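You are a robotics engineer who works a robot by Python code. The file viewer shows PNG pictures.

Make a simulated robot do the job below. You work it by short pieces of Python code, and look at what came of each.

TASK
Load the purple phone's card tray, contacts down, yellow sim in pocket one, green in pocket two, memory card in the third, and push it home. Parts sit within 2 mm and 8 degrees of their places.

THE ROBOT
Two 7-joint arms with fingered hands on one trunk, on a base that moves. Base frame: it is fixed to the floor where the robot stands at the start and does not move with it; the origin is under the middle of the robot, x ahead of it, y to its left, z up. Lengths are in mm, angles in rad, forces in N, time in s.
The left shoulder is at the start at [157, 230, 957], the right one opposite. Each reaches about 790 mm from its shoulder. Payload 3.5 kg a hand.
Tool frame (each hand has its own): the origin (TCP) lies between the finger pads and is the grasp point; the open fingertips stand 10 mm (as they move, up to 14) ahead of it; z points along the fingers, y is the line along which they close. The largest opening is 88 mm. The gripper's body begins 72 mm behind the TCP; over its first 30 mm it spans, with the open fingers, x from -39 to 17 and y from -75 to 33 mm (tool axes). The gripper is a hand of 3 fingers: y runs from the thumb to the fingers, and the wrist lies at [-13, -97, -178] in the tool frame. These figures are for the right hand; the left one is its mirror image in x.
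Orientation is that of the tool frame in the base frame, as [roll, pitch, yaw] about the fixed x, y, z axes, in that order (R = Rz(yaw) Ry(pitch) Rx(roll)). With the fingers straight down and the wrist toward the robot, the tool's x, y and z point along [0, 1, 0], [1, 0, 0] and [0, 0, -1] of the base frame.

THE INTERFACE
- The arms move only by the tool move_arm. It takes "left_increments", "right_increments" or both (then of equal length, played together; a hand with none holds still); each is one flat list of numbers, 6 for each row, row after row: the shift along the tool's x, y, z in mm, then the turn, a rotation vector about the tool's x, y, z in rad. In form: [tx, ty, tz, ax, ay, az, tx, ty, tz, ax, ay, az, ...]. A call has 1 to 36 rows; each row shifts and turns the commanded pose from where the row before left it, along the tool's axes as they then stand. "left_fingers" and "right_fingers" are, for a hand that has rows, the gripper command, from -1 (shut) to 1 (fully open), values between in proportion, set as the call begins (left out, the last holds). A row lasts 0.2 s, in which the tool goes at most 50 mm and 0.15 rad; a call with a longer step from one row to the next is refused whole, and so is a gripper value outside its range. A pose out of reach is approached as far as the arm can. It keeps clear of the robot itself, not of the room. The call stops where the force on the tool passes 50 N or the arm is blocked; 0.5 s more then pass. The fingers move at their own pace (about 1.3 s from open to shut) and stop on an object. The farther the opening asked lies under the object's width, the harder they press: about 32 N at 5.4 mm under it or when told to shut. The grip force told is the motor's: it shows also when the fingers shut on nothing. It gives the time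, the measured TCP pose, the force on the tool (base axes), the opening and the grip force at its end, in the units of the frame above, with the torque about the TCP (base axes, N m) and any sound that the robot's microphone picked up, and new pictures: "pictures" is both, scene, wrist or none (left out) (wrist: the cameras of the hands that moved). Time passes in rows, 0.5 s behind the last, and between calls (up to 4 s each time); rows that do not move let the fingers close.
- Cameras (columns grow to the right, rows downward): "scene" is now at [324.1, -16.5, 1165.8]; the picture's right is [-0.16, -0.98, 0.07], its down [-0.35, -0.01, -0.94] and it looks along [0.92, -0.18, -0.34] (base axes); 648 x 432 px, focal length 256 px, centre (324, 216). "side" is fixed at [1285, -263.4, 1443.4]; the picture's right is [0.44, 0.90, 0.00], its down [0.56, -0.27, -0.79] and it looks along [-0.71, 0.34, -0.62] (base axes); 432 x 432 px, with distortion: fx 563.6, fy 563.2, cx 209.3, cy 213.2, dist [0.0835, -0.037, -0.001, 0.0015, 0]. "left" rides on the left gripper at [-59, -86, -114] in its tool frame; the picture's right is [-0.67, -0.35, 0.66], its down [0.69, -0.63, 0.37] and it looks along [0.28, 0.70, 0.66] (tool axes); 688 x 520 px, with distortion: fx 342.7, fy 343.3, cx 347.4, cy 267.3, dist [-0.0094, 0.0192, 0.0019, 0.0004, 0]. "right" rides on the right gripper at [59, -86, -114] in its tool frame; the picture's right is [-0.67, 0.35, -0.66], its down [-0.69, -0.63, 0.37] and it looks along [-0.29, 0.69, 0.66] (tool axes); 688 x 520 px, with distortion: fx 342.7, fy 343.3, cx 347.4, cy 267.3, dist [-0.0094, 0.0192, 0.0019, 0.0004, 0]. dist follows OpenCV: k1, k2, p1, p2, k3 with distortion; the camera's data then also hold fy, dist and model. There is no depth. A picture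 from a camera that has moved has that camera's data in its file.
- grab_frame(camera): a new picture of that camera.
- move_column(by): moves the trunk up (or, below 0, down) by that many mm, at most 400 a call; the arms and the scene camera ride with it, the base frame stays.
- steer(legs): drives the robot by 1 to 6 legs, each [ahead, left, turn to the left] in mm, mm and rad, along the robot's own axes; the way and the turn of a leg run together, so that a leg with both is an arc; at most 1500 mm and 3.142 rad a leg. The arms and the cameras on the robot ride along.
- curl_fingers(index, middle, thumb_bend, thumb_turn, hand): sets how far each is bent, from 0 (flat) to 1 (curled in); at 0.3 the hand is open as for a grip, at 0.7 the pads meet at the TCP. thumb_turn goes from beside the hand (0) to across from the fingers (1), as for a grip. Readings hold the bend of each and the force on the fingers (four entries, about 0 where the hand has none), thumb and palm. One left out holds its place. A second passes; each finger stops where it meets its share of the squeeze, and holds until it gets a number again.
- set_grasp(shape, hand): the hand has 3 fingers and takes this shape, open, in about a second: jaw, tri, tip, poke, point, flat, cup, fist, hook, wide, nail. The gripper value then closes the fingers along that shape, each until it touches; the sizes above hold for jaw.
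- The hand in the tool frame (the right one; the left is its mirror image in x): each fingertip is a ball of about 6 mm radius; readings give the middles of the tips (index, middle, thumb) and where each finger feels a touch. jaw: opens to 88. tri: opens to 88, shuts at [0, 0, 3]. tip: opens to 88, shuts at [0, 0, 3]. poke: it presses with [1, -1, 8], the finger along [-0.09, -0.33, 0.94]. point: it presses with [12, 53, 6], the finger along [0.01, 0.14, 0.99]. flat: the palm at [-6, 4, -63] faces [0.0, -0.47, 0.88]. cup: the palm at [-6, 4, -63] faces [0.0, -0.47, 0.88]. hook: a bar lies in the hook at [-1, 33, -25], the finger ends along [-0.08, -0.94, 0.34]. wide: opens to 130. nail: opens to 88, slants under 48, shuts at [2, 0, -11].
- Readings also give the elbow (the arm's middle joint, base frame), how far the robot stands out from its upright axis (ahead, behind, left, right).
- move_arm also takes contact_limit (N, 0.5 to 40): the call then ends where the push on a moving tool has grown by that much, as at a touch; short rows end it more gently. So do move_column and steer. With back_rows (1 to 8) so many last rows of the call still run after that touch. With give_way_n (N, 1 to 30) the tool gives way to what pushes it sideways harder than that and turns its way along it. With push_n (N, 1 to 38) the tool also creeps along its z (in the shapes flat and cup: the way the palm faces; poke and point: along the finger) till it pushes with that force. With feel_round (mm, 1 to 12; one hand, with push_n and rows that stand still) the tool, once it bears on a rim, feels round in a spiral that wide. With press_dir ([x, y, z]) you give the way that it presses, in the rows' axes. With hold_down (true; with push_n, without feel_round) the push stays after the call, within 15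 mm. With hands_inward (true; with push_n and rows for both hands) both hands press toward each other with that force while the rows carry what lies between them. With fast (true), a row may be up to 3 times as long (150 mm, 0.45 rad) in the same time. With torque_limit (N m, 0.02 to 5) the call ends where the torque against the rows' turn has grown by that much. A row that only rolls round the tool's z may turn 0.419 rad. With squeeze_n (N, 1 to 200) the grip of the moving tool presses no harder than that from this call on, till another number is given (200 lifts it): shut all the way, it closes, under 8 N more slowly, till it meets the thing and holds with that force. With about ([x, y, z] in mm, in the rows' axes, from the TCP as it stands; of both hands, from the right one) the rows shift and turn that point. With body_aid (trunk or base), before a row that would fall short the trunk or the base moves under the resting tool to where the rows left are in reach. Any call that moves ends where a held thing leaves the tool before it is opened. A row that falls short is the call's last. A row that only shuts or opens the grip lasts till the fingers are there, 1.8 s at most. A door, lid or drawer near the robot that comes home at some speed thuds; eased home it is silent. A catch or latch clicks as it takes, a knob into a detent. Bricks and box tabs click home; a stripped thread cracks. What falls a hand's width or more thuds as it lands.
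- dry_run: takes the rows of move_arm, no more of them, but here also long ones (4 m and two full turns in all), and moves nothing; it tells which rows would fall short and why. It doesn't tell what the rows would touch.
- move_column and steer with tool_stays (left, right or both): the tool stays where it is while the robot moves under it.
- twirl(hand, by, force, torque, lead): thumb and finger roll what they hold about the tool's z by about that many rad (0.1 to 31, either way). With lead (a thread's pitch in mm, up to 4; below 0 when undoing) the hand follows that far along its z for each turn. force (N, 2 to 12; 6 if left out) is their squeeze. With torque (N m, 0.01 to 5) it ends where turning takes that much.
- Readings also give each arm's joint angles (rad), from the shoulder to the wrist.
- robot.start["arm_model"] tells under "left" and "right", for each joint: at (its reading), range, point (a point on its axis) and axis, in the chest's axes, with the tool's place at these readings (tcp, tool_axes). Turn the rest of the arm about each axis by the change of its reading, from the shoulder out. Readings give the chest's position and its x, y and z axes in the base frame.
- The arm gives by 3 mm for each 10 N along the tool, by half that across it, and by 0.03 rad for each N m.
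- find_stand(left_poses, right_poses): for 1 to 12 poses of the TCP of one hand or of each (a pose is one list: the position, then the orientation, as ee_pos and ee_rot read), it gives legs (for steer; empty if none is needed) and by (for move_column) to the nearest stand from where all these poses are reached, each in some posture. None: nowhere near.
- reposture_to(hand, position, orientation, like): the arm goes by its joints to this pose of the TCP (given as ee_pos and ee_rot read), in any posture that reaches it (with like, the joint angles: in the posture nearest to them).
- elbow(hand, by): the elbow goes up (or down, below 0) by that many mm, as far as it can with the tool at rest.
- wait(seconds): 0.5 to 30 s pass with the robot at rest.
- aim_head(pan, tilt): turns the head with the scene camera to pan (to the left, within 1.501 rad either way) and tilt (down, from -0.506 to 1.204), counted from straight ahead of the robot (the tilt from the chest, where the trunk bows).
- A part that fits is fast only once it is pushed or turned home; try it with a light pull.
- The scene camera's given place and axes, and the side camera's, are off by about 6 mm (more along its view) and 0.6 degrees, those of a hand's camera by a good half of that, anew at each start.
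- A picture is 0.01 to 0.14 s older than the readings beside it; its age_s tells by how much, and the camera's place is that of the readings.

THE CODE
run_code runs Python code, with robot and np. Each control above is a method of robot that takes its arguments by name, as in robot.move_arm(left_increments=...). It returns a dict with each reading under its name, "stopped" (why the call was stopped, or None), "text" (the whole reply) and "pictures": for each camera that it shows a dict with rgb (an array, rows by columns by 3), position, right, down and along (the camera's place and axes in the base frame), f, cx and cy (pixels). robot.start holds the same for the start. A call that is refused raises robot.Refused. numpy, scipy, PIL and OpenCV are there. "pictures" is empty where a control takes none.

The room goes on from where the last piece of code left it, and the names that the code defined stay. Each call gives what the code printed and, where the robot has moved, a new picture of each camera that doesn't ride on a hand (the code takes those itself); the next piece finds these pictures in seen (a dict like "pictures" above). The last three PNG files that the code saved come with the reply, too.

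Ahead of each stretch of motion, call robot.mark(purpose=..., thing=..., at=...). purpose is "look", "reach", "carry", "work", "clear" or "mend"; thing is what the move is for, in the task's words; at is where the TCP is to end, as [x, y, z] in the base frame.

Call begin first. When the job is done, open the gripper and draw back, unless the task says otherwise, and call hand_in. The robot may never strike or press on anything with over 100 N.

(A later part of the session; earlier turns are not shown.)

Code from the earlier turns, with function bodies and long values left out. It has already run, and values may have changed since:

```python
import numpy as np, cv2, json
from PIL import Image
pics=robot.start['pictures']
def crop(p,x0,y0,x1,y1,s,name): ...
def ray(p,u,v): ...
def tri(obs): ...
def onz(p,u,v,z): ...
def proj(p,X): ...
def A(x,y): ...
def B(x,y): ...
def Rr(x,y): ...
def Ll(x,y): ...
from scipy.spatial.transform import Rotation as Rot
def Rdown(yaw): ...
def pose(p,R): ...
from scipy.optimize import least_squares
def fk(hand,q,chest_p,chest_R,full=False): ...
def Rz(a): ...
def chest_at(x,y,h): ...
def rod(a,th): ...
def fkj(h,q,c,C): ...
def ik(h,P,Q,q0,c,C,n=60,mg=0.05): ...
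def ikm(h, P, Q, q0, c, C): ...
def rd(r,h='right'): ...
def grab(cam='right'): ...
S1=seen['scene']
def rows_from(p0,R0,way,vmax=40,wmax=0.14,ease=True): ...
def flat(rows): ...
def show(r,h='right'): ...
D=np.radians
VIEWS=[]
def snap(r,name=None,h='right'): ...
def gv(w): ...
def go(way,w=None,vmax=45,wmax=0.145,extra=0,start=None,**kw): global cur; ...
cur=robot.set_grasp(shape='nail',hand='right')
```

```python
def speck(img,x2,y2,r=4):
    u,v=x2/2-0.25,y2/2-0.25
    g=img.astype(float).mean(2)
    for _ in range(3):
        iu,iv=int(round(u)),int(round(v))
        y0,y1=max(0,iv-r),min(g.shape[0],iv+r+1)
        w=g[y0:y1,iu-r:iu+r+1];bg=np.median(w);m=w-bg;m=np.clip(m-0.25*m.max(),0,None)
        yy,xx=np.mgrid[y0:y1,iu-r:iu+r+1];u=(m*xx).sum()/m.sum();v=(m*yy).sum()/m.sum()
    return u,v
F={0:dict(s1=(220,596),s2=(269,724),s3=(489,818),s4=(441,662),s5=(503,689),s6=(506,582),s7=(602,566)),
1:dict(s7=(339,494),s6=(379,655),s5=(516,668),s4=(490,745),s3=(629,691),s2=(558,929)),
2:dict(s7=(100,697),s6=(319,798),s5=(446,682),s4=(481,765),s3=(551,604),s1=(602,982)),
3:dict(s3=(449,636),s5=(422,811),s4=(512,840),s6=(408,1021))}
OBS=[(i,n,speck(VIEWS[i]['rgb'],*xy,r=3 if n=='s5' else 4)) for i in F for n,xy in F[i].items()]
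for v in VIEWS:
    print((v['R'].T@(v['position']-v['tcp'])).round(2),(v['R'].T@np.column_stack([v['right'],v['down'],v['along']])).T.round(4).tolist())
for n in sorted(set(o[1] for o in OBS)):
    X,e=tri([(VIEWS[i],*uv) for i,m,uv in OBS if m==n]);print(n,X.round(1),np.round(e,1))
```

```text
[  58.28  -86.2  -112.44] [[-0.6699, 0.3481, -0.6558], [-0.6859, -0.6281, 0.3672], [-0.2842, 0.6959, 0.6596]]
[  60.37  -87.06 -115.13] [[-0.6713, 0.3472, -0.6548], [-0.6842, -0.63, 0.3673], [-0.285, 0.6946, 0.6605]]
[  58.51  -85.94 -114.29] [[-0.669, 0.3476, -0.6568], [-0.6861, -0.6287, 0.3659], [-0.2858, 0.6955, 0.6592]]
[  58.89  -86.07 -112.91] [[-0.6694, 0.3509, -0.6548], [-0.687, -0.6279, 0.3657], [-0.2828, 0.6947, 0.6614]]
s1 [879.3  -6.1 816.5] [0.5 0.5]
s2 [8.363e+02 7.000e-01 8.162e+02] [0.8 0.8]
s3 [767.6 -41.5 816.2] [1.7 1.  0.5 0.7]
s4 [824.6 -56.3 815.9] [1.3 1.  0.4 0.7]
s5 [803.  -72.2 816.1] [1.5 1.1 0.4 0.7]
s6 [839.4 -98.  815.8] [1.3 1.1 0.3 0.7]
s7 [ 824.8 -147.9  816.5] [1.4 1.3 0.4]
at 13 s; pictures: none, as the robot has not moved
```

```python
def camR(v): return Rot.from_matrix(np.column_stack([v['right'],v['down'],v['along']])).as_matrix()
Mn_R=Rot.from_matrix(np.mean([v['R'].T@camR(v) for v in VIEWS],0)).as_matrix()
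Mn_t=np.array([59.,-86,-114])
Kh=np.array([[342.7,0,347.4],[0,343.3,267.3],[0,0,1]]);Dh=np.array([-0.0094,0.0192,0.0019,0.0004,0])
def pcam(Xc):
    Xc=np.atleast_2d(Xc);x=Xc[:,0]/Xc[:,2];y=Xc[:,1]/Xc[:,2];r2=x*x+y*y
    k=1+Dh[0]*r2+Dh[1]*r2*r2
    xd=x*k+2*Dh[2]*x*y+Dh[3]*(r2+2*x*x);yd=y*k+Dh[2]*(r2+2*y*y)+2*Dh[3]*x*y
    return np.column_stack([Kh[0,0]*xd+Kh[0,2],Kh[1,1]*yd+Kh[1,2]])
names=sorted(set(o[1] for o in OBS))
def ba(mode):
    def base(v):
        if mode=='cam': return v['position'],camR(v)
        return v['tcp']+v['R']@Mn_t,v['R']@Mn_R
    def f(x):
        dR=Rot.from_rotvec(x[3:6]).as_matrix();res=[]
        for i,n,uv in OBS:
            c,C=base(VIEWS[i]);c=c+C@x[:3];C=C@dR
            k=names.index(n);X=np.r_[x[7+2*k:9+2*k],x[6]]
            res+=list((pcam(C.T@(X-c))[0]-uv)/0.2)
        return np.r_[res,x[:3]/3,x[3:6]/0.005]
    x0=np.r_[np.zeros(6),816,np.concatenate([tri([(VIEWS[i],*uv) for i,m,uv in OBS if m==n])[0][:2] for n in names])]
    s=least_squares(f,x0);print(mode,s.x[:7].round(4),'rms px',np.sqrt(np.mean(s.fun[:-6]**2))*0.2)
    print((s.fun[:-6]*0.2).round(1).reshape(-1,2).tolist());print(np.sqrt(np.diag(np.linalg.inv(s.jac.T@s.jac)))[:7].round(4))
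    return s
s=ba('cam');s2=ba('tcp')
```

```text
cam [ 1.112410e+01 -7.147500e+00 -1.012900e+01 -7.600000e-03  2.900000e-03
 -2.000000e-04  8.341401e+02] rms px 0.48448615805304807
[[-0.7, -0.5], [-0.0, 0.1], [0.6, 0.2], [0.3, 0.0], [0.4, 0.1], [0.5, -0.2], [0.4, -0.4], [-0.2, 1.1], [0.0, 0.9], [-0.0, 0.7], [-0.0, 0.6], [-0.3, 0.6], [-0.2, 0.0], [-0.2, -0.6], [-0.2, -0.9], [-0.4, -0.7], [-0.5, -0.8], [-0.4, -0.5], [-0.7, -0.7], [0.6, 0.1], [0.4, 0.2], [0.5, 0.2], [0.4, 0.4]]
[1.8131e+00 9.8770e-01 1.7353e+00 2.2000e-03 1.4000e-03 2.5000e-03
 2.6276e+00]
tcp [-1.053730e+01  2.906600e+00  1.698090e+01 -2.990000e-02  1.800000e-03
  1.950000e-02  8.004573e+02] rms px 0.7546190831863456
[[0.1, -0.2], [0.1, 1.0], [0.1, 0.1], [0.0, 0.4], [-0.0, 0.4], [0.2, 0.3], [0.6, -0.3], [-1.9, -0.6], [-1.7, 0.2], [-0.8, 0.1], [-1.2, 0.2], [-0.3, 0.0], [-1.1, 0.2], [1.1, -0.6], [1.4, -1.1], [1.2, -0.8], [1.1, -1.0], [1.2, -0.8], [0.2, -0.1], [-0.2, 0.9], [-0.2, 0.8], [-0.1, 0.6], [-0.2, 0.5]]
[1.8913e+00 1.0387e+00 1.8173e+00 2.3000e-03 1.5000e-03 2.6000e-03
 2.7538e+00]
at 13 s; pictures: none, as the robot has not moved
```

```python
print(VIEWS[3]['position'],VIEWS[3]['age_s'],VIEWS[3]['tcp'])
for k in range(2):
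    g=grab('right')['pictures']['right'];print(g['position'],g['along'],g['age_s'],[np.round(speck(g['rgb'],*xy),2) for xy in F[3].values()], np.abs(g['rgb'].astype(float)-VIEWS[3]['rgb']).mean())
r=robot.wait(seconds=0.5);show(r);print(r['right_ee_rot'],cur['right_ee_rot'])
g=grab('right')['pictures']['right'];print(g['position'],g['along'],g['age_s'],[np.round(speck(g['rgb'],*xy),2) for xy in F[3].values()])
print([np.round(o[2],2) for o in OBS if o[0]==3])
p,R=rd(r);print(R.T@(g['position']-p))
```

```text
[ 771.4 -139.  1004.3] 0.028 [798.1 -38.4 891.2]
[ 771.4 -139.  1004.3] [ 0.0335  0.7476 -0.6633] 0.028 [array([224.3 , 317.96]), array([210.87, 405.26]), array([255.9 , 419.68]), array([203.61, 510.56])] 3.2389553518187237
[ 771.4 -139.  1004.3] [ 0.0335  0.7476 -0.6633] 0.028 [array([224.3 , 317.94]), array([210.87, 405.24]), array([255.87, 419.67]), array([203.59, 510.55])] 4.833477750447227
t 13.7 stop None | pos [798.1 -38.4 891.2] yaw 109.9 z [ 0.003 -0.004 -1.   ] | F [0.4, 0.3, 1.3] w 28.1 g 0.1
   tips [[0.0, 19.7, -10.6], [-6.9, -3.5, -40.1], [0.8, -21.0, -12.3]] ff [0.0, 0.1, 0.0, 0.0, 0.0, 0.0] q [2.243, 1.855, -1.625, 1.852, -1.169, 1.644, 1.484]
[-3.137, 0.001, -2.794] [-3.138, 0.002, -2.797]
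[ 771.6 -139.1 1004.2] [ 0.032   0.7481 -0.6628] 0.038 [array([224.28, 317.77]), array([210.67, 405.09]), array([255.68, 419.65]), array([203.07, 510.59])]
[array([224.31, 317.95]), array([210.87, 405.26]), array([255.89, 419.65]), array([203.6 , 510.56])]
[  59.10413705  -86.16918101 -112.66460503]
at 14 s; pictures: scene, side
```

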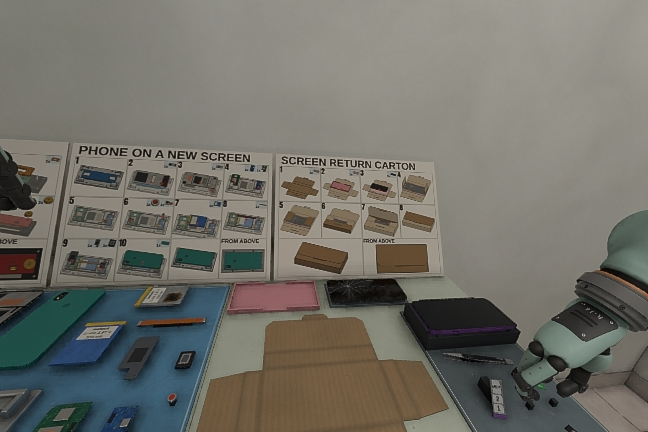

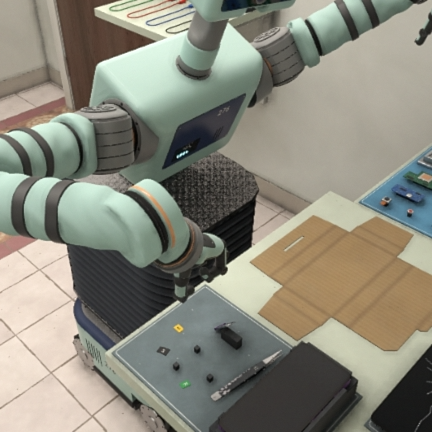

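```python
VIEWS[3].update(g); OBS=[(i,n,speck(VIEWS[i]['rgb'],*xy,r=3 if n=='s5' else 4)) for i in F for n,xy in F[i].items()]
def zoom(img,x0,y0,x1,y1,s,gamma=1.0):
    im=np.array(Image.fromarray(img).crop((x0,y0,x1,y1)).resize((int((x1-x0)*s),int((y1-y0)*s)),Image.LANCZOS))
    if gamma!=1: im=(255*(im/255.)**gamma).astype(np.uint8)
    return np.ascontiguousarray(im),(lambda uv:(np.array(uv)+0.5-[x0,y0])*s-0.5)
def poly(im,pts,col,closed=True,th=1):
    cv2.polylines(im,[np.round(np.array(pts)*16).astype(np.int32)],closed,col,th,cv2.LINE_AA,4)
def ballcirc(Xc,r):
    d=Xc/np.linalg.norm(Xc);a=np.cross(d,[0,1,0]);a/=np.linalg.norm(a);b=np.cross(d,a)
    t=np.linspace(0,2*np.pi,40);return pcam(Xc+r*(np.outer(np.cos(t),a)+np.outer(np.sin(t),b)))
v=VIEWS[2]
im,T=zoom(v['rgb'],275,250,405,420,6,0.6)
for t in v['tips']:
    poly(im,T(ballcirc(Mn_R.T@(t-Mn_t),6)),(255,0,0))
Image.fromarray(im).save('a.png')
im,T=zoom(seen['scene']['rgb'],470,330,610,420,8,0.7);Image.fromarray(im).save('b.png')
im,T=zoom(VIEWS[0]['rgb'],120,290,210,390,10,0.8);Image.fromarray(im).save('r.png')
```

```text
at 14 s; pictures: a.png, b.png, r.png
```

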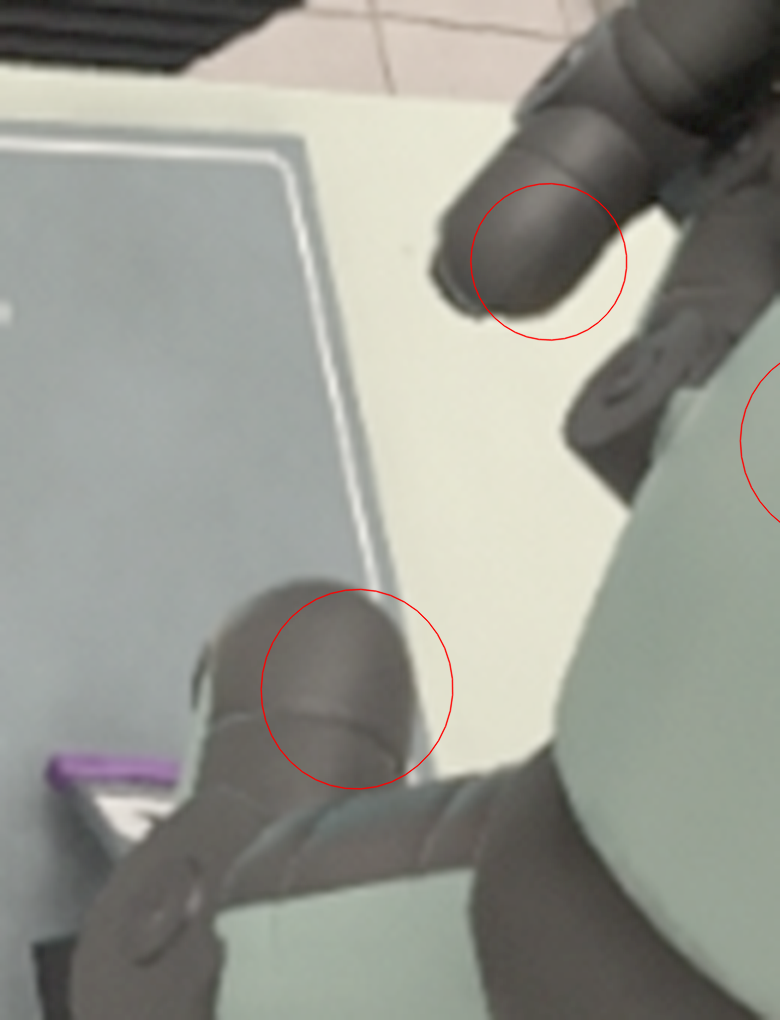

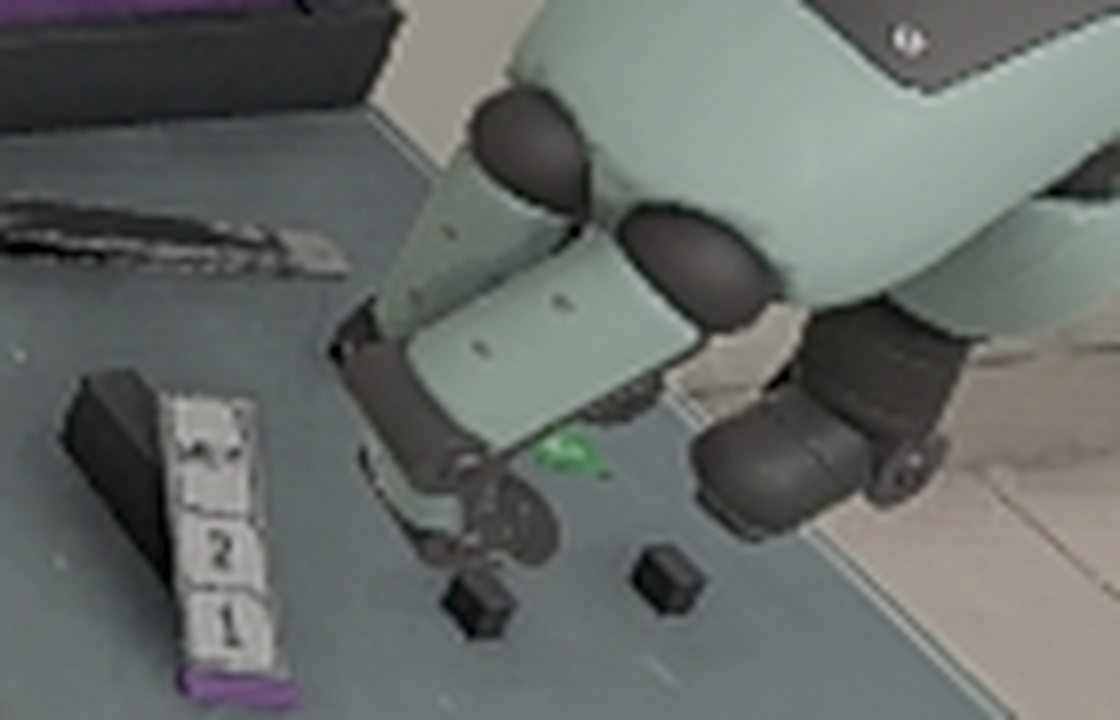

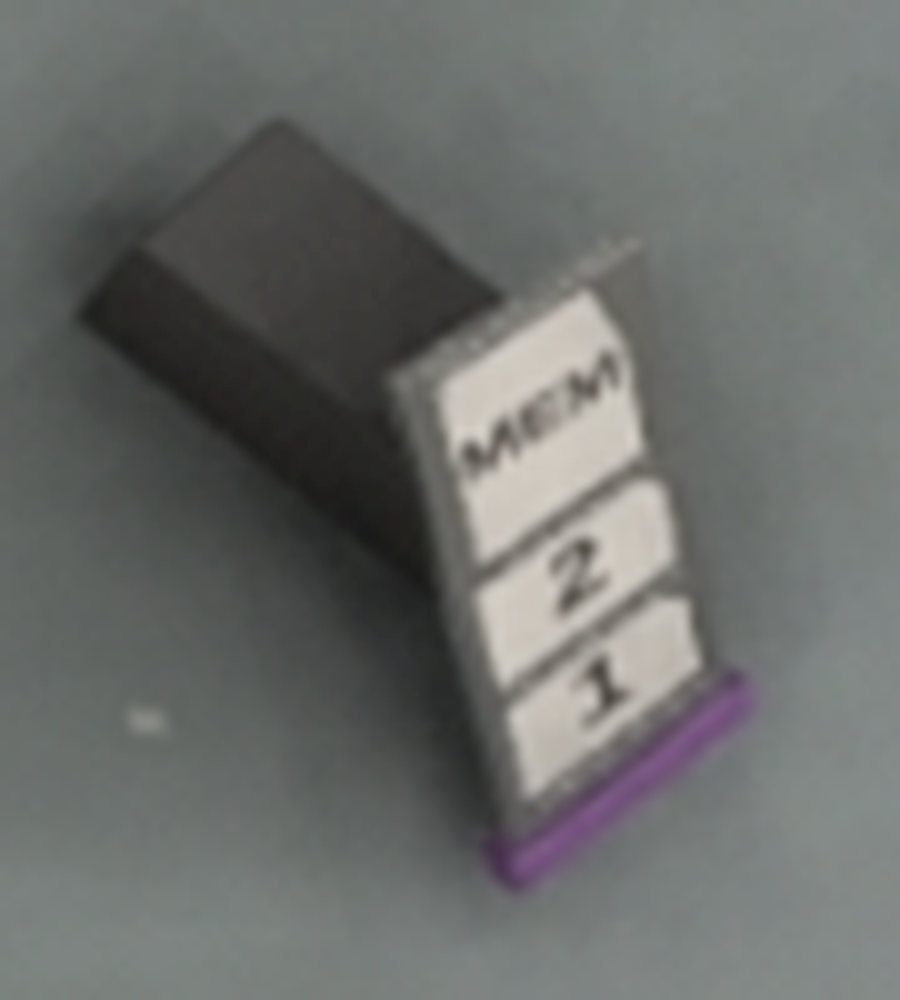

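```python
print([v['age_s'] for v in VIEWS])
im,T=zoom(VIEWS[0]['rgb'],330,260,400,320,12,0.6)
Image.fromarray(im).save('a.png')
im,T=zoom(VIEWS[2]['rgb'],290,335,360,400,12,0.6)
Image.fromarray(im).save('b.png')
im1,T=zoom(pics['right']['rgb'],335,225,405,295,8,0.6)
im2,T=zoom(pics['right']['rgb'],235,420,305,490,8,0.6)
Image.fromarray(np.hstack([im1,im2])).save('r.png')
```

```text
[0.034, 0.043, 0.044, 0.038]
at 14 s; pictures: a.png, b.png, r.png
```

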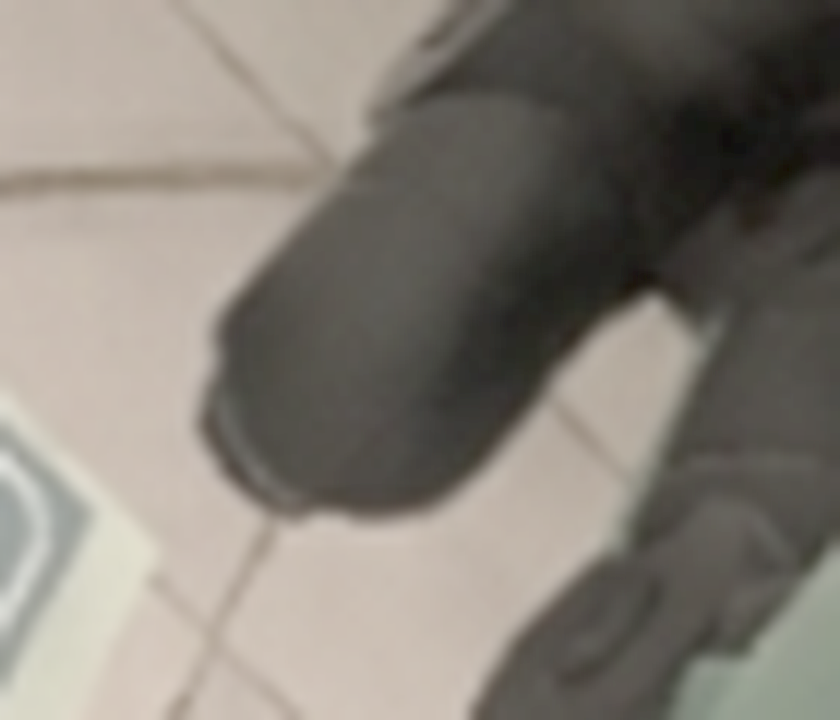

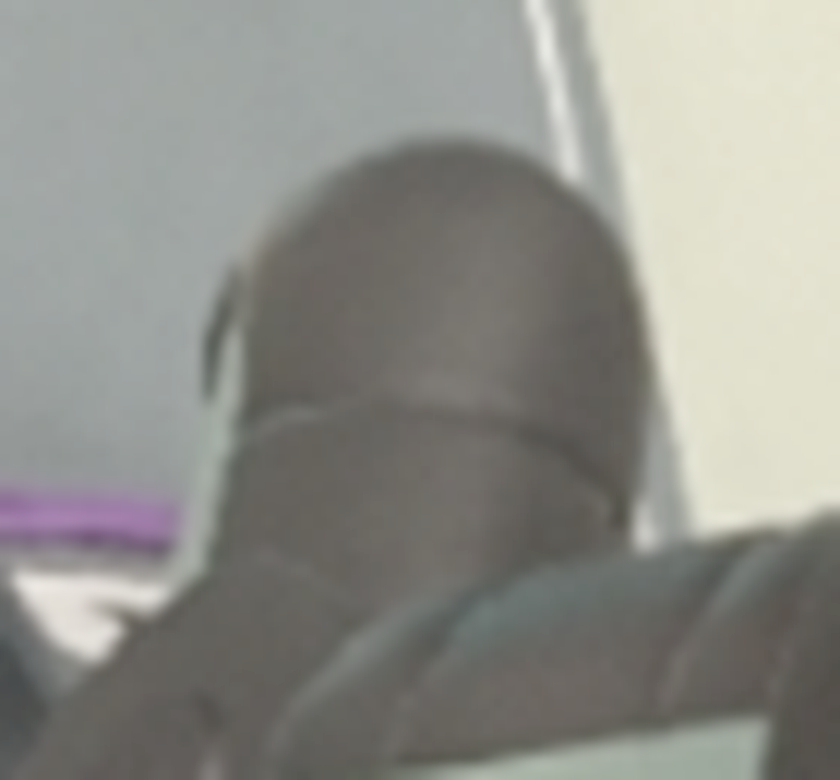

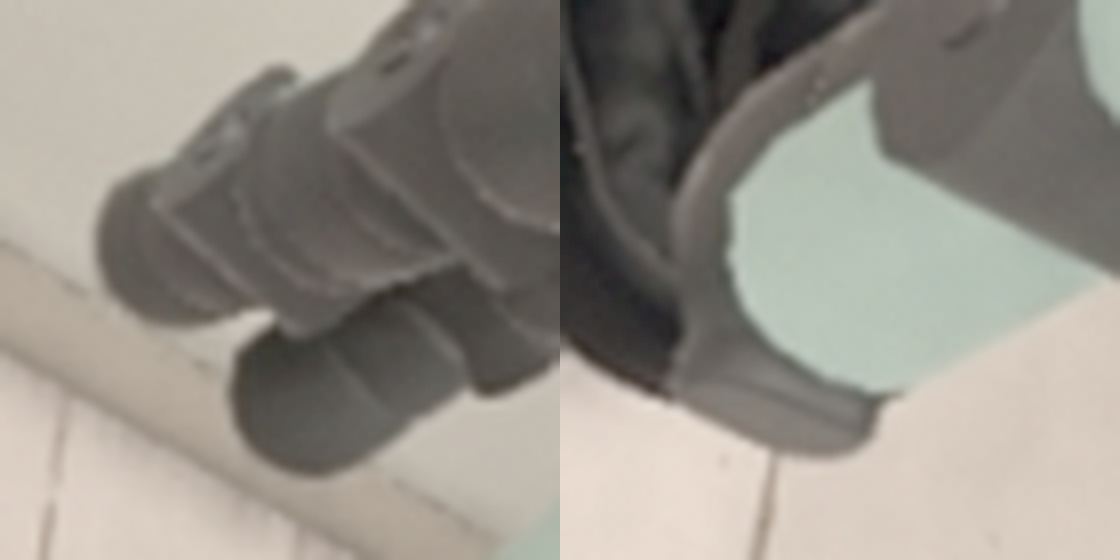

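```python
TIPOBS=[([0,19.7,-10.6],(360.2,290.1)),([0.8,-21,-12.3],(326.75,362.8)),([4.8,49.2,1.9],(356.5,255.4)),([-8.6,50.1,3.4],(373.6,274.0))]
def ba2(sv=0.3,sr=0.001,fs=1e-5,verbose=True):
    vs=sorted(set(o[0] for o in OBS));nn=len(names)
    def f(x):
        dR=Rot.from_rotvec(x[3:6]).as_matrix();res=[]
        pv=x[8+2*nn:].reshape(-1,6)
        sc=np.array([1,1,1/(1+x[7])])
        for i,n,uv in OBS:
            v=VIEWS[i];d=pv[vs.index(i)]
            C=Rot.from_rotvec(d[3:]).as_matrix()@camR(v);c=v['position']+d[:3]+C@x[:3];C=C@dR
            k=names.index(n);X=np.r_[x[8+2*k:10+2*k],x[6]]
            res+=list((pcam(sc*(C.T@(X-c)))[0]-uv)/0.15)
        for t,uv in TIPOBS:
            res+=list((pcam(sc*((Mn_R@dR).T@(np.array(t)-Mn_t-Mn_R@x[:3])))[0]-uv)/0.7)
        return np.r_[res,x[:3]/3,x[3:6]/0.005,x[7]/fs,(pv/np.array([sv]*3+[sr]*3)).ravel()]
    x0=np.r_[np.zeros(6),816,0,np.concatenate([tri([(VIEWS[i],*uv) for i,m,uv in OBS if m==n])[0][:2] for n in names]),np.zeros(6*len(vs))]
    s=least_squares(f,x0,x_scale='jac')
    if verbose:
        print(s.x[:8].round(4),'cost',2*s.cost,'rms px',np.sqrt(np.mean(s.fun[:2*len(OBS)]**2))*0.15,'tips',(s.fun[2*len(OBS):2*len(OBS)+2*len(TIPOBS)]*0.7).round(1))
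        print(' sd',np.sqrt(np.diag(np.linalg.inv(s.jac.T@s.jac)))[:8].round(4));print(s.x[8+2*nn:].reshape(-1,6).round(4))
        print(' mount shift tool',(Mn_R@s.x[:3]).round(2))
    return s
np.set_printoptions(suppress=True,linewidth=200)
s=ba2();s=ba2(0.6,0.002);s=ba2(0.05,0.0003,0.01)
```

```text
[  2.7534   1.1081   2.0144   0.0018  -0.0031  -0.0029 821.1851   0.    ] cost 52.05407810378873 rms px 0.08177499724691925 tips [ 1.   1.6  0.4  0.5  0.7  0.5 -1.6 -1.1]
 sd [0.3528 0.4674 0.8174 0.0026 0.002  0.0027 0.6896 0.    ]
[[ 0.4771  0.0263  0.3397 -0.0004 -0.0009  0.0002]
 [-0.0233  0.2174 -0.6068  0.001  -0.0005  0.0009]
 [-0.4832 -0.2304 -0.1823 -0.0009  0.0007  0.    ]
 [ 0.0294 -0.0133  0.4494  0.0005 -0.0002 -0.0002]]
 mount shift tool [-3.18  1.66 -0.07]
[  2.643    1.1157   2.0639   0.0012  -0.0023  -0.0045 821.3585   0.    ] cost 33.5184886072299 rms px 0.056764451937397015 tips [ 0.9  1.4  0.3  0.2  0.7  0.3 -1.7 -1.3]
 sd [0.3839 0.5206 0.9752 0.0028 0.0023 0.003  1.0145 0.    ]
[[ 0.8105  0.0539  0.4847  0.0001 -0.0011  0.0006]
 [-0.059   0.0913 -0.8134  0.0013 -0.0003  0.0012]
 [-0.633  -0.1729 -0.2818 -0.0009  0.0008  0.0002]
 [-0.1185  0.0276  0.6105  0.0009  0.0001 -0.    ]]
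 mount shift tool [-3.12  1.65  0.04]
[  2.7487   0.6472   0.7303   0.0006  -0.0032   0.0001 820.7074   0.0047] cost 182.93850731130357 rms px 0.17959611963293742 tips [ 1.   2.   0.9  0.8  0.7  0.9 -1.6 -0.7]
 sd [0.2949 0.3718 0.5739 0.0021 0.0015 0.0021 0.4081 0.0024]
[[ 0.0299 -0.0216  0.0516 -0.0005 -0.0002  0.0001]
 [ 0.0658  0.1278 -0.069   0.0011 -0.0008 -0.0002]
 [-0.1727 -0.1288 -0.0303 -0.0011  0.0011  0.0005]
 [ 0.077   0.0225  0.0477  0.0003 -0.0006 -0.0002]]
 mount shift tool [-2.49  1.06 -1.08]
at 14 s; pictures: none, as the robot has not moved
```

```python
def prior_pose(v):
    # tool pose: mean of the TCP reading and the camera's data
    Rc=camR(v)@Mn_R.T;pc=v['position']-Rc@Mn_t
    R=Rot.from_matrix((Rc+v['R'])/2).as_matrix()
    c=(v['position']+v['tcp']+R@Mn_t)/2
    return c-R@Mn_t,R
def ba3(sv=0.5,sr=0.0012):
    global M_R,M_t,MAP,ZM
    vs=sorted(set(o[0] for o in OBS));names=sorted(set(o[1] for o in OBS));nn=len(names)
    PP={i:prior_pose(VIEWS[i]) for i in vs}
    def f(x):
        MR=Mn_R@Rot.from_rotvec(x[3:6]).as_matrix();Mt=Mn_t+x[:3];res=[]
        pv=x[7+2*nn:].reshape(-1,6)
        CC={}
        for i in vs:
            d=pv[vs.index(i)];R=Rot.from_rotvec(d[3:]).as_matrix()@PP[i][1];p=PP[i][0]+d[:3];CC[i]=(p+R@Mt,R@MR)
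        for i,n,uv in OBS:
            c,C=CC[i];k=names.index(n);X=np.r_[x[7+2*k:9+2*k],x[6]]
            res+=list((pcam(C.T@(X-c))[0]-uv)/0.12)
        for t,uv in TIPOBS: res+=list((pcam(MR.T@(np.array(t)-Mt))[0]-uv)/1.0)
        return np.r_[res,x[:3]/2.5,x[3:6]/0.004,(pv/np.array([sv]*3+[sr]*3)).ravel()]
    x0=np.r_[np.zeros(6),821,np.concatenate([onz(VIEWS[[o for o in OBS if o[1]==n][0][0]],*[o for o in OBS if o[1]==n][0][2],818)[:2] for n in names]),np.zeros(6*len(vs))]
    s=least_squares(f,x0,x_scale='jac');x=s.x
    print(x[:7].round(4),'cost',2*s.cost,'rms px',np.sqrt(np.mean(s.fun[:2*len(OBS)]**2))*0.12,'tips',(s.fun[2*len(OBS):2*len(OBS)+2*len(TIPOBS)]).round(1))
    print(' sd',np.sqrt(np.diag(np.linalg.inv(s.jac.T@s.jac)))[:7].round(4));print(x[7+2*nn:].reshape(-1,6).round(4))
    M_R=Mn_R@Rot.from_rotvec(x[3:6]).as_matrix();M_t=Mn_t+x[:3];ZM=x[6]
    MAP={n:np.r_[x[7+2*k:9+2*k],ZM] for k,n in enumerate(names)}
    for i,d in zip(vs,x[7+2*nn:].reshape(-1,6)):
        setpose(VIEWS[i],PP[i][0]+d[:3],Rot.from_rotvec(d[3:]).as_matrix()@PP[i][1])
def setpose(v,p,R): v['P']=p;v['Q']=R;v['c']=p+R@M_t;v['C']=R@M_R
def pj(v,X): return pcam((np.atleast_2d(X)-v['c'])@v['C'])
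def ry(v,u,w):
    n=cv2.undistortPoints(np.array([[[u,w]]],float),Kh,Dh)[0,0];r=v['C']@np.r_[n,1];return r/np.linalg.norm(r)
def oz(v,u,w,z): r=ry(v,u,w);return v['c']+r*(z-v['c'][2])/r[2]
def tr(obs):
    A_=np.zeros((3,3));b=np.zeros(3);rs=[(v['c'],ry(v,u,w)) for v,u,w in obs]
    for o,r in rs: M=np.eye(3)-np.outer(r,r);A_+=M;b+=M@o
    X=np.linalg.solve(A_,b);return X.round(2),[round(float(np.linalg.norm(np.cross(X-o,r))),2) for o,r in rs]
ba3();print(MAP)
im,T=zoom(VIEWS[1]['rgb'],220,395,310,495,10,0.7);Image.fromarray(im).save('a.png')
im,T=zoom(VIEWS[2]['rgb'],270,365,330,470,9,0.7)
im2,T=zoom(VIEWS[3]['rgb'],275,320,335,425,9,0.7);Image.fromarray(np.hstack([im,im2])).save('b.png')
```

```text
[ -2.4492   1.7371  -0.1566  -0.0011  -0.0007  -0.0027 821.3502] cost 26.537639008656683 rms px 0.04964241653232697 tips [ 1.   1.8  0.8  0.8  0.7  0.6 -1.7 -1.1]
 sd [0.6224 0.6997 0.7819 0.0025 0.0019 0.0026 0.9212]
[[ 0.502  -0.0934  0.0495  0.0002  0.     -0.    ]
 [ 0.5124 -0.1855 -0.2551  0.0004 -0.     -0.0001]
 [-0.7813  0.1803  0.028  -0.      0.0004 -0.0006]
 [-0.2331  0.0986  0.1777 -0.     -0.0002  0.0008]]
{'s1': array([877.44677634,  -6.79721869, 821.35015252]), 's2': array([835.42107008,   0.32759164, 821.35015252]), 's3': array([768.78952078, -41.16490693, 821.35015252]), 's4': array([824.57608287, -55.6344295 , 821.35015252]), 's5': array([803.41288527, -71.0852438 , 821.35015252]), 's6': array([839.02686655, -96.26764112, 821.35015252]), 's7': array([ 824.47362516, -144.91945674,  821.35015252])}
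at 14 s; pictures: a.png, b.png
```

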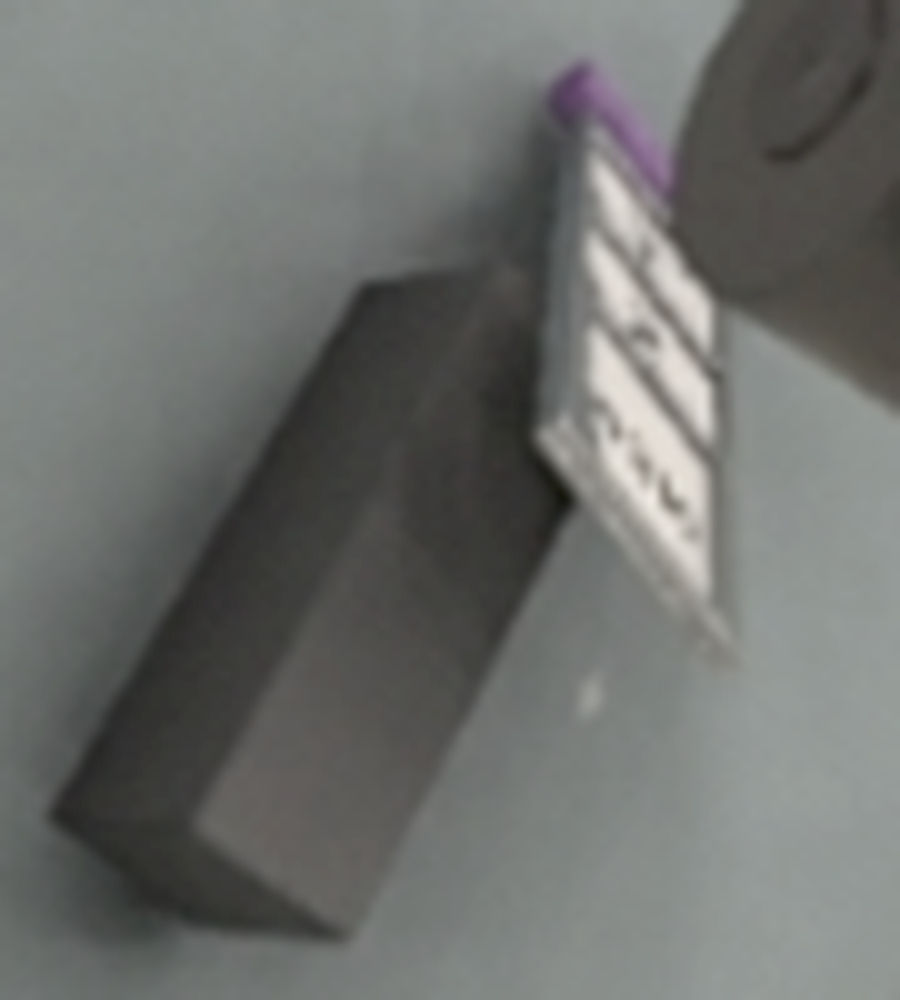

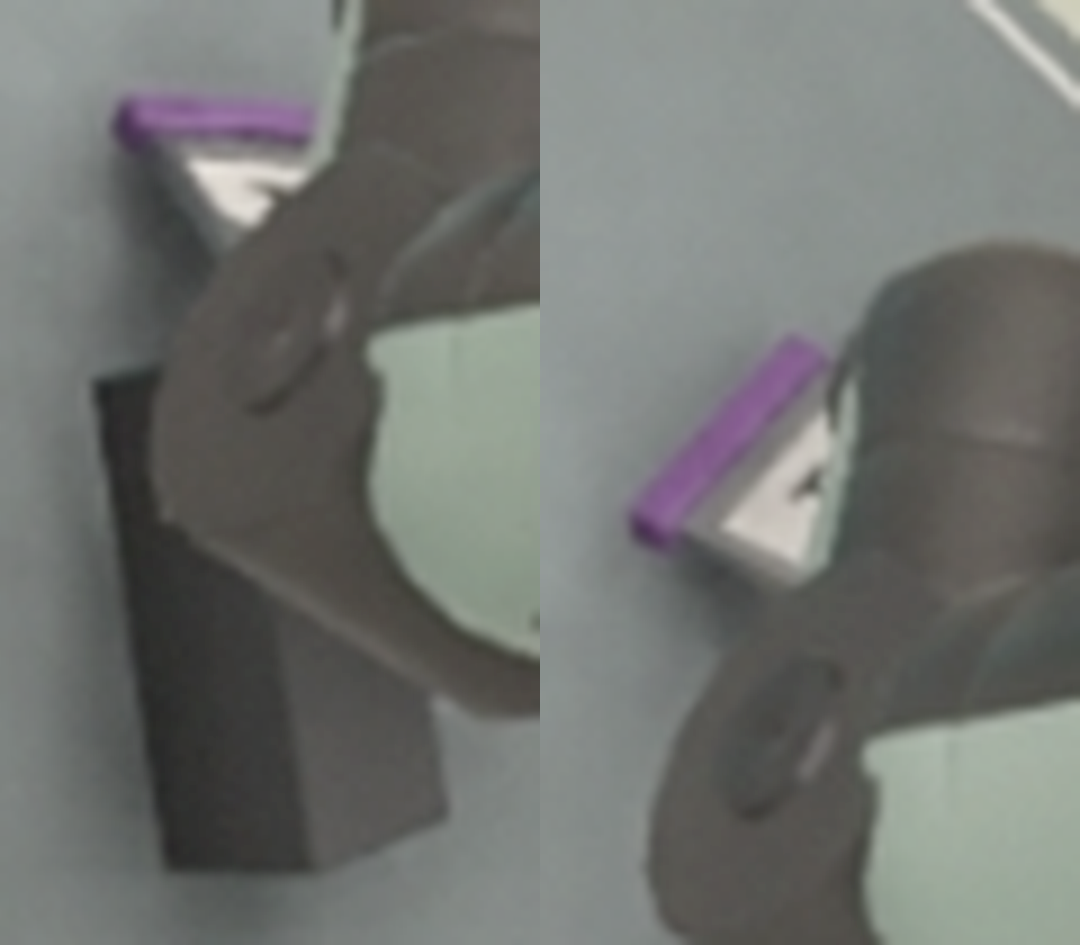

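```python
V=VIEWS
def z0(x,y): return (V[0],120+(x+.5)/10-.5,290+(y+.5)/10-.5)
def z1(x,y): return (V[1],220+(x+.5)/10-.5,395+(y+.5)/10-.5)
def z2(x,y): return (V[2],270+(x+.5)/9-.5,365+(y+.5)/9-.5)
def z3(x,y): return (V[3],275+(x-540+.5)/9-.5,320+(y+.5)/9-.5)
P={}
for n,o in dict(farL=[z0(395,385),z1(735,650)],farR=[z0(642,250),z1(555,418)],memFL=[z0(438,390),z1(710,598)],memNL=[z0(478,565),z1(714,462)],p2FL=[z0(473,597),z1(714,445)],p1NR=[z0(703,662),z1(590,155),z2(187,157),z3(718,522)],
   p2NR=[z0(680,572),z1(586,228)],memNR=[z0(645,465),z1(588,322)],capRtop=[z0(757,700),z1(585,60),z2(128,98),z3(632,515)],capLtop=[z0(515,890),z3(797,337)],
   blkFLt=[z0(145,245),z1(350,940),z2(447,818)],blkFRt=[z0(280,118),z1(200,828),z2(315,868)],blkFRb=[z1(50,815),z2(166,868)],blkNRb=[z1(365,285),z2(95,382)]).items():
    P[n],e=tr(o);print(n,P[n],e)
print('blkFLb',oz(*z0(80,315),ZM),'blkNRt',oz(*z1(505,265),P['blkFRt'][2]))
ax=(P['farL']+P['farR'])/2-(P['capLtop']+P['capRtop'])/2;print('len',np.linalg.norm(ax),'tilt',np.degrees(np.arctan2(ax[2],np.hypot(*ax[:2]))),'head',np.degrees(np.arctan2(ax[1],ax[0])),'w',P['farL']-P['farR'],P['capLtop']-P['capRtop'])
def rect(v,cx,cy,z,half,s,ang=0.0,gamma=1.0,hy=None):
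    # top view, up = heading ang, right = heading ang-90
    hy=hy or half
    nx,ny=int(2*half*s),int(2*hy*s);a,b=np.meshgrid((np.arange(nx)+.5)/s-half,hy-(np.arange(ny)+.5)/s)
    up=np.array([np.cos(ang),np.sin(ang),0]);rt=np.array([np.sin(ang),-np.cos(ang),0])
    X=np.array([cx,cy,z])+a.reshape(-1,1)*rt+b.reshape(-1,1)*up
    uv=pj(v,X).reshape(ny,nx,2).astype(np.float32)
    im=cv2.remap(v['rgb'],uv[...,0],uv[...,1],cv2.INTER_CUBIC)
    if gamma!=1: im=(255*(im/255.)**gamma).astype(np.uint8)
    return im,(lambda X:np.column_stack([((np.atleast_2d(X)-[cx,cy,z])@rt+half)*s-.5,(hy-(np.atleast_2d(X)-[cx,cy,z])@up)*s-.5]))
rowsim=[]
for c in [(791,-72),(878,-101),(817,-106)]:
    rowsim.append(np.hstack([rect(v,*c,ZM+0.7,14,11)[0] for v in V]))
Image.fromarray(np.vstack(rowsim)).save('a.png')
```

```text
farL [843.39  -9.63 855.75] [0.37, 0.37]
farR [844.38 -25.01 855.02] [0.2, 0.2]
memFL [842.26 -11.88 854.18] [0.25, 0.25]
memNL [832.86 -12.52 843.42] [0.19, 0.19]
p2FL [831.31 -12.24 841.13] [0.32, 0.32]
p1NR [820.56 -25.83 827.07] [0.64, 0.73, 0.27, 0.65]
p2NR [827.07 -24.89 834.59] [0.6, 0.6]
memNR [833.82 -23.4  842.52] [0.57, 0.57]
capRtop [816.61 -29.21 824.07] [0.07, 0.06, 0.16, 0.16]
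capLtop [814.68 -11.14 823.68] [0.02, 0.02]
blkFLt [859.47  -7.77 838.44] [0.23, 0.2, 0.28]
blkFRt [862.83 -17.66 838.64] [0.09, 0.28, 0.25]
blkFRb [862.94 -17.75 821.67] [0.03, 0.03]
blkNRb [834.68 -27.49 821.85] [0.09, 0.09]
blkFLb [859.48870855  -8.08744773 821.35015252] blkNRt [834.8154057  -27.53004646 838.64      ]
len 42.40906418444057 tilt 47.98773232645209 head 5.772859126375428 w [-0.99 15.38  0.73] [-1.93 18.07 -0.39]
at 14 s; pictures: a.png
```

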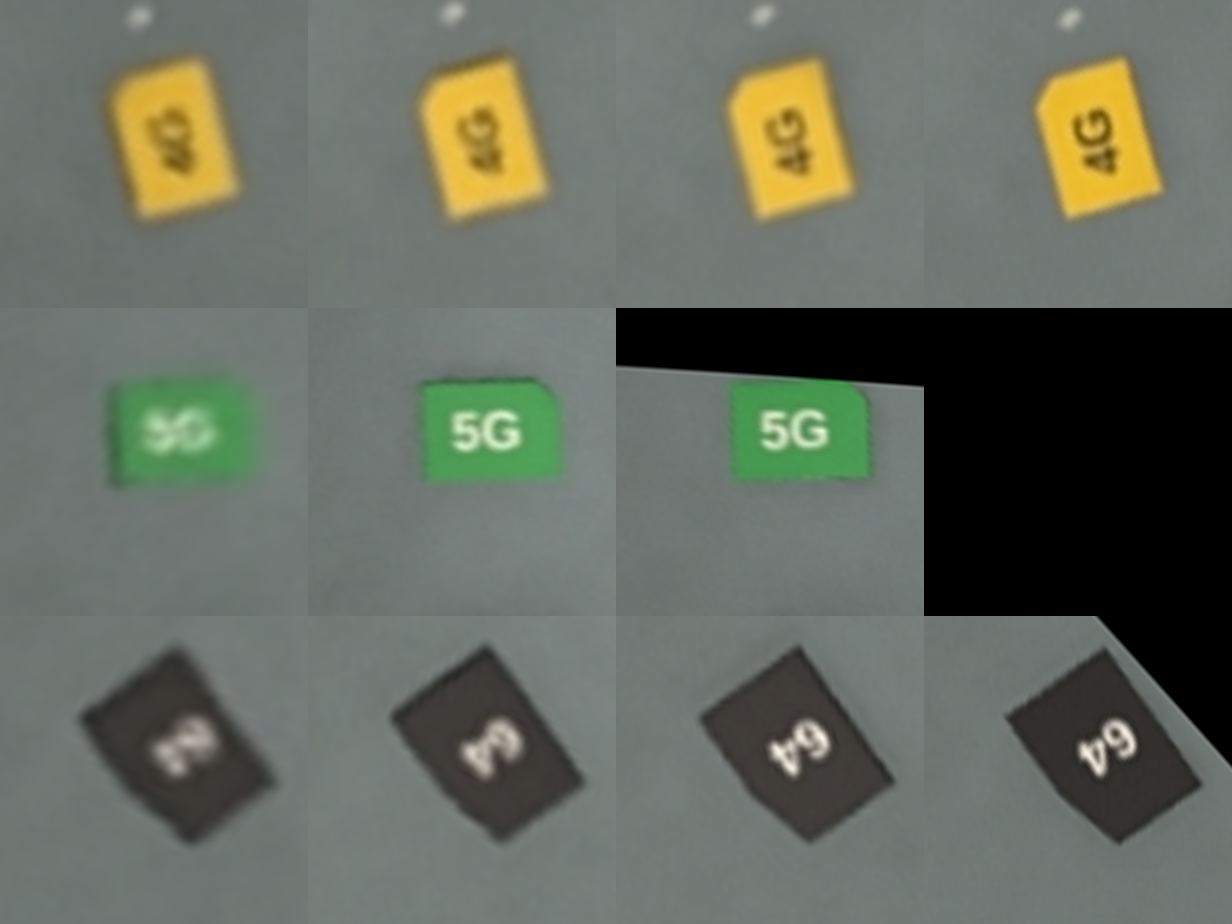

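```python
def rt_(u,w):
    n=cv2.undistortPoints(np.array([[[u,w]]],float),Kh,Dh)[0,0];return M_R@np.r_[n,1]
def tx(u,w,x=0): r=rt_(u,w);return (M_t+r*(x-M_t[0])/r[0]).round(2)
def tz(u,w,z): r=rt_(u,w);return (M_t+r*(z-M_t[2])/r[2]).round(2)
def pt(X): return pcam((np.atleast_2d(X)-M_t)@M_R)
for xy in [(203,420),(235,478),(290,515),(368,367),(480,200)]:
    u,w=330+xy[0]/12-.5,260+xy[1]/12-.5
    print(xy,[tx(u,w,x) for x in(-3,0,3)])
for xy in [(240,262),(205,390),(447,340),(420,560)]:
    u,w=290+xy[0]/12-.5,335+xy[1]/12-.5
    print('th',xy,[tx(u,w,x) for x in(0.8,3.8)])
im,T=zoom(V[3]['rgb'],400,400,500,520,8,0.6);Image.fromarray(im).save('a.png')
im,T=zoom(V[0]['rgb'],0,110,210,270,6,0.6);Image.fromarray(im).save('b.png')
im,T=zoom(S1['rgb'],420,315,530,355,10,0.6);Image.fromarray(im).save('r.png')
```

```text
(203, 420) [array([-3.  , 29.35,  8.  ]), array([ 0.  , 23.63,  1.85]), array([ 3. , 17.9, -4.3])]
(235, 478) [array([-3.  , 23.52,  2.85]), array([ 0.  , 18.09, -3.05]), array([ 3.  , 12.66, -8.94])]
(290, 515) [array([-3.  , 18.93, -2.86]), array([ 0.  , 13.73, -8.46]), array([  3.  ,   8.53, -14.07])]
(368, 367) [array([-3.  , 27.32, -3.37]), array([ 0.  , 21.69, -8.95]), array([  3.  ,  16.07, -14.54])]
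(480, 200) [array([-3.  , 36.47, -5.9 ]), array([  0.  ,  30.38, -11.36]), array([  3.  ,  24.3 , -16.81])]
th (240, 262) [array([  0.8 , -13.66,   4.54]), array([  3.8 , -17.46,  -1.85])]
th (205, 390) [array([  0.8 , -19.49,   2.28]), array([  3.8 , -22.97,  -3.99])]
th (447, 340) [array([  0.8 , -20.48, -11.52]), array([  3.8 , -23.91, -17.04])]
th (420, 560) [array([  0.8 , -29.14, -15.76]), array([  3.8 , -32.11, -21.06])]
at 14 s; pictures: a.png, b.png, r.png
```

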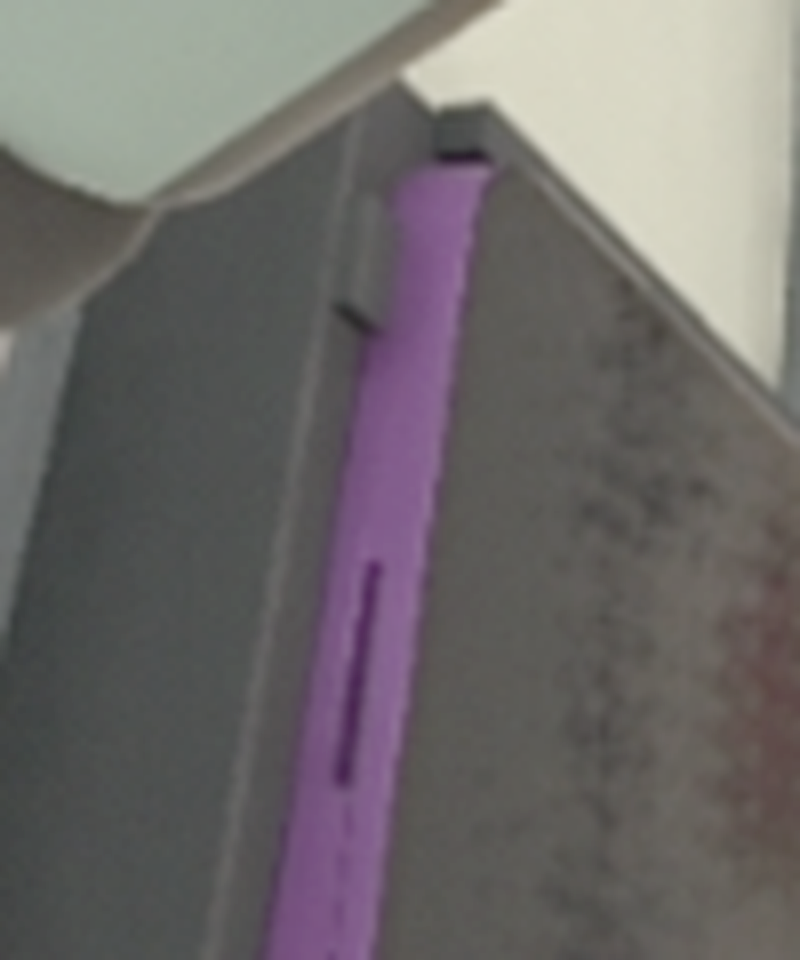

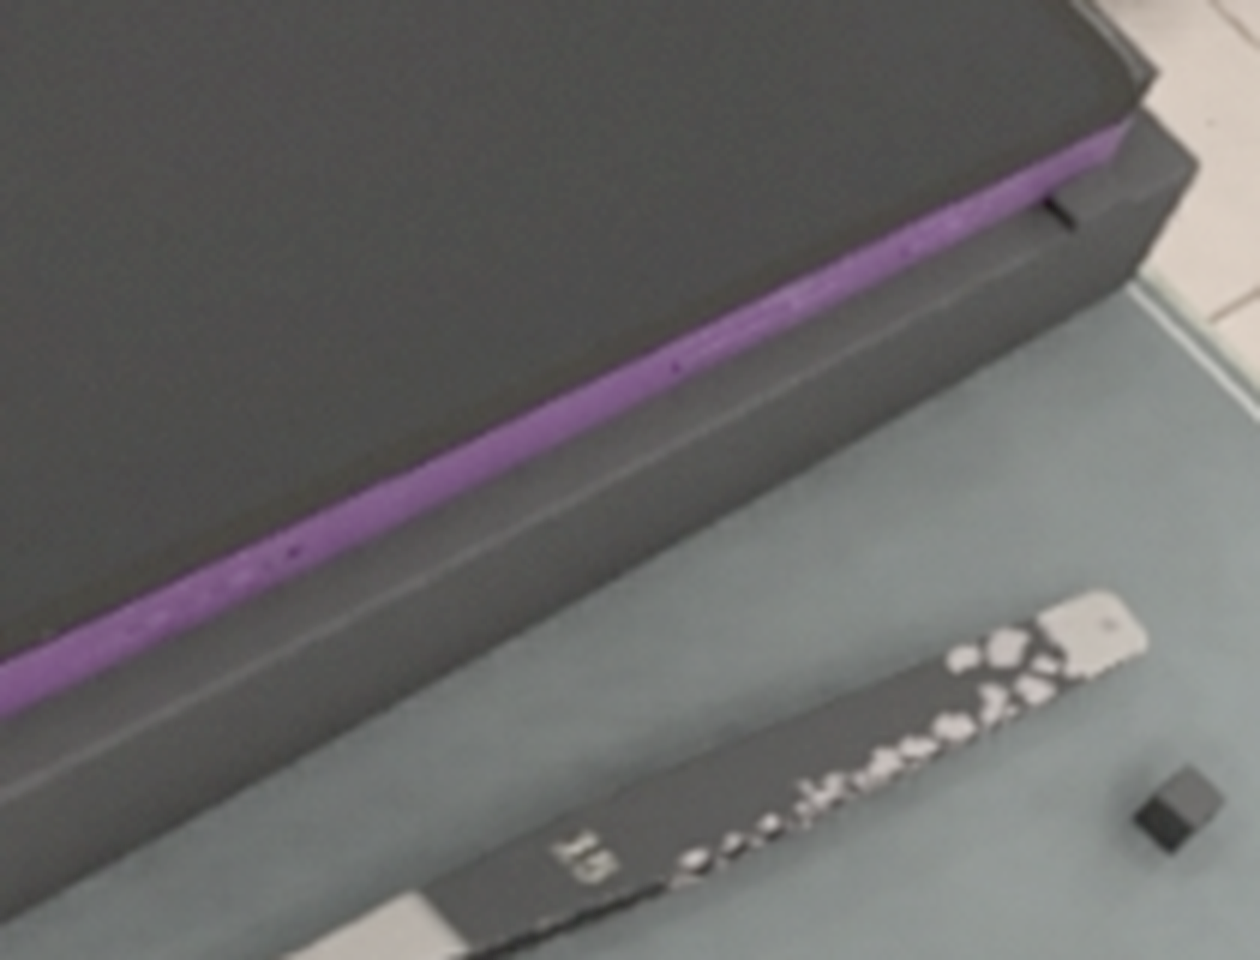

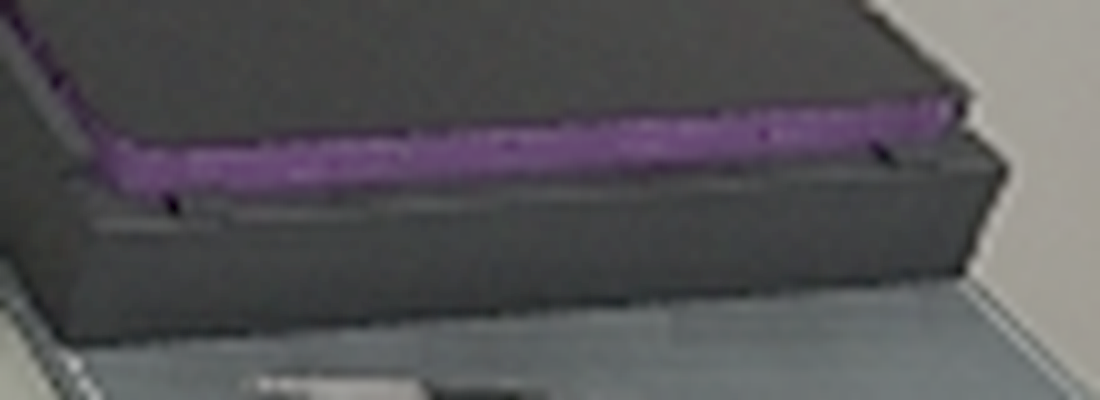

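```python
for n,(u,w) in dict(thumbDIP=(275+(775-540)/9-.5,320+738/9-.5),indexDIP=(275+545/6-.5,250+78/6-.5),midDIP=(275+630/6-.5,250+385/6-.5)).items():
    print(n,[tx(u,w,x) for x in(-1,5,6,7,8,9)])
def z3b(x,y): return (V[3],400+(x+.5)/8-.5,400+(y+.5)/8-.5)
# posts
for n,o in dict(c1=[(V[0],453.5/2,603/2),(V[1],435/2,736/2),(V[2],441/2,815/2),(V[3],520/2,929/2)],c2=[(V[0],510/2,539/2),(V[1],324/2,647/2),(V[2],272/2,856/2)],c3=[(V[0],395/2,487/2),(V[1],243/2,845/2)]).items(): print(n,tr(o))
im,T=zoom(seen['side']['rgb'],160,235,240,315,10,0.7);Image.fromarray(im).save('a.png')
im,T=zoom(V[3]['rgb'],270,190,480,450,4,0.55);Image.fromarray(im).save('b.png')
Image.fromarray(rect(V[0],840,-60,ZM,90,5,D(19))[0]).save('r.png')
```

```text
thumbDIP [array([ -1.  , -34.31,  -2.9 ]), array([  5.  , -39.52, -14.5 ]), array([  6.  , -40.38, -16.43]), array([  7.  , -41.25, -18.36]), array([  8.  , -42.12, -20.3 ]), array([  9.  , -42.99, -22.23])]
indexDIP [array([-1.  , 49.61,  1.22]), array([  5.  ,  35.66, -10.81]), array([  6.  ,  33.33, -12.81]), array([  7.  ,  31.  , -14.82]), array([  8.  ,  28.68, -16.82]), array([  9.  ,  26.35, -18.83])]
midDIP [array([ -1.  ,  -0.28, -29.31]), array([  5.  ,  -9.03, -38.15]), array([  6.  , -10.49, -39.63]), array([  7.  , -11.95, -41.1 ]), array([  8.  , -13.41, -42.58]), array([  9.  , -14.87, -44.05])]
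c1 (array([840.57, -67.9 , 828.99]), [0.24, 0.18, 0.45, 0.66])
c2 (array([ 853.05, -103.89,  828.77]), [0.05, 0.26, 0.22])
c3 (array([889.25, -71.86, 828.71]), [0.02, 0.02])
at 14 s; pictures: a.png, b.png, r.png
```

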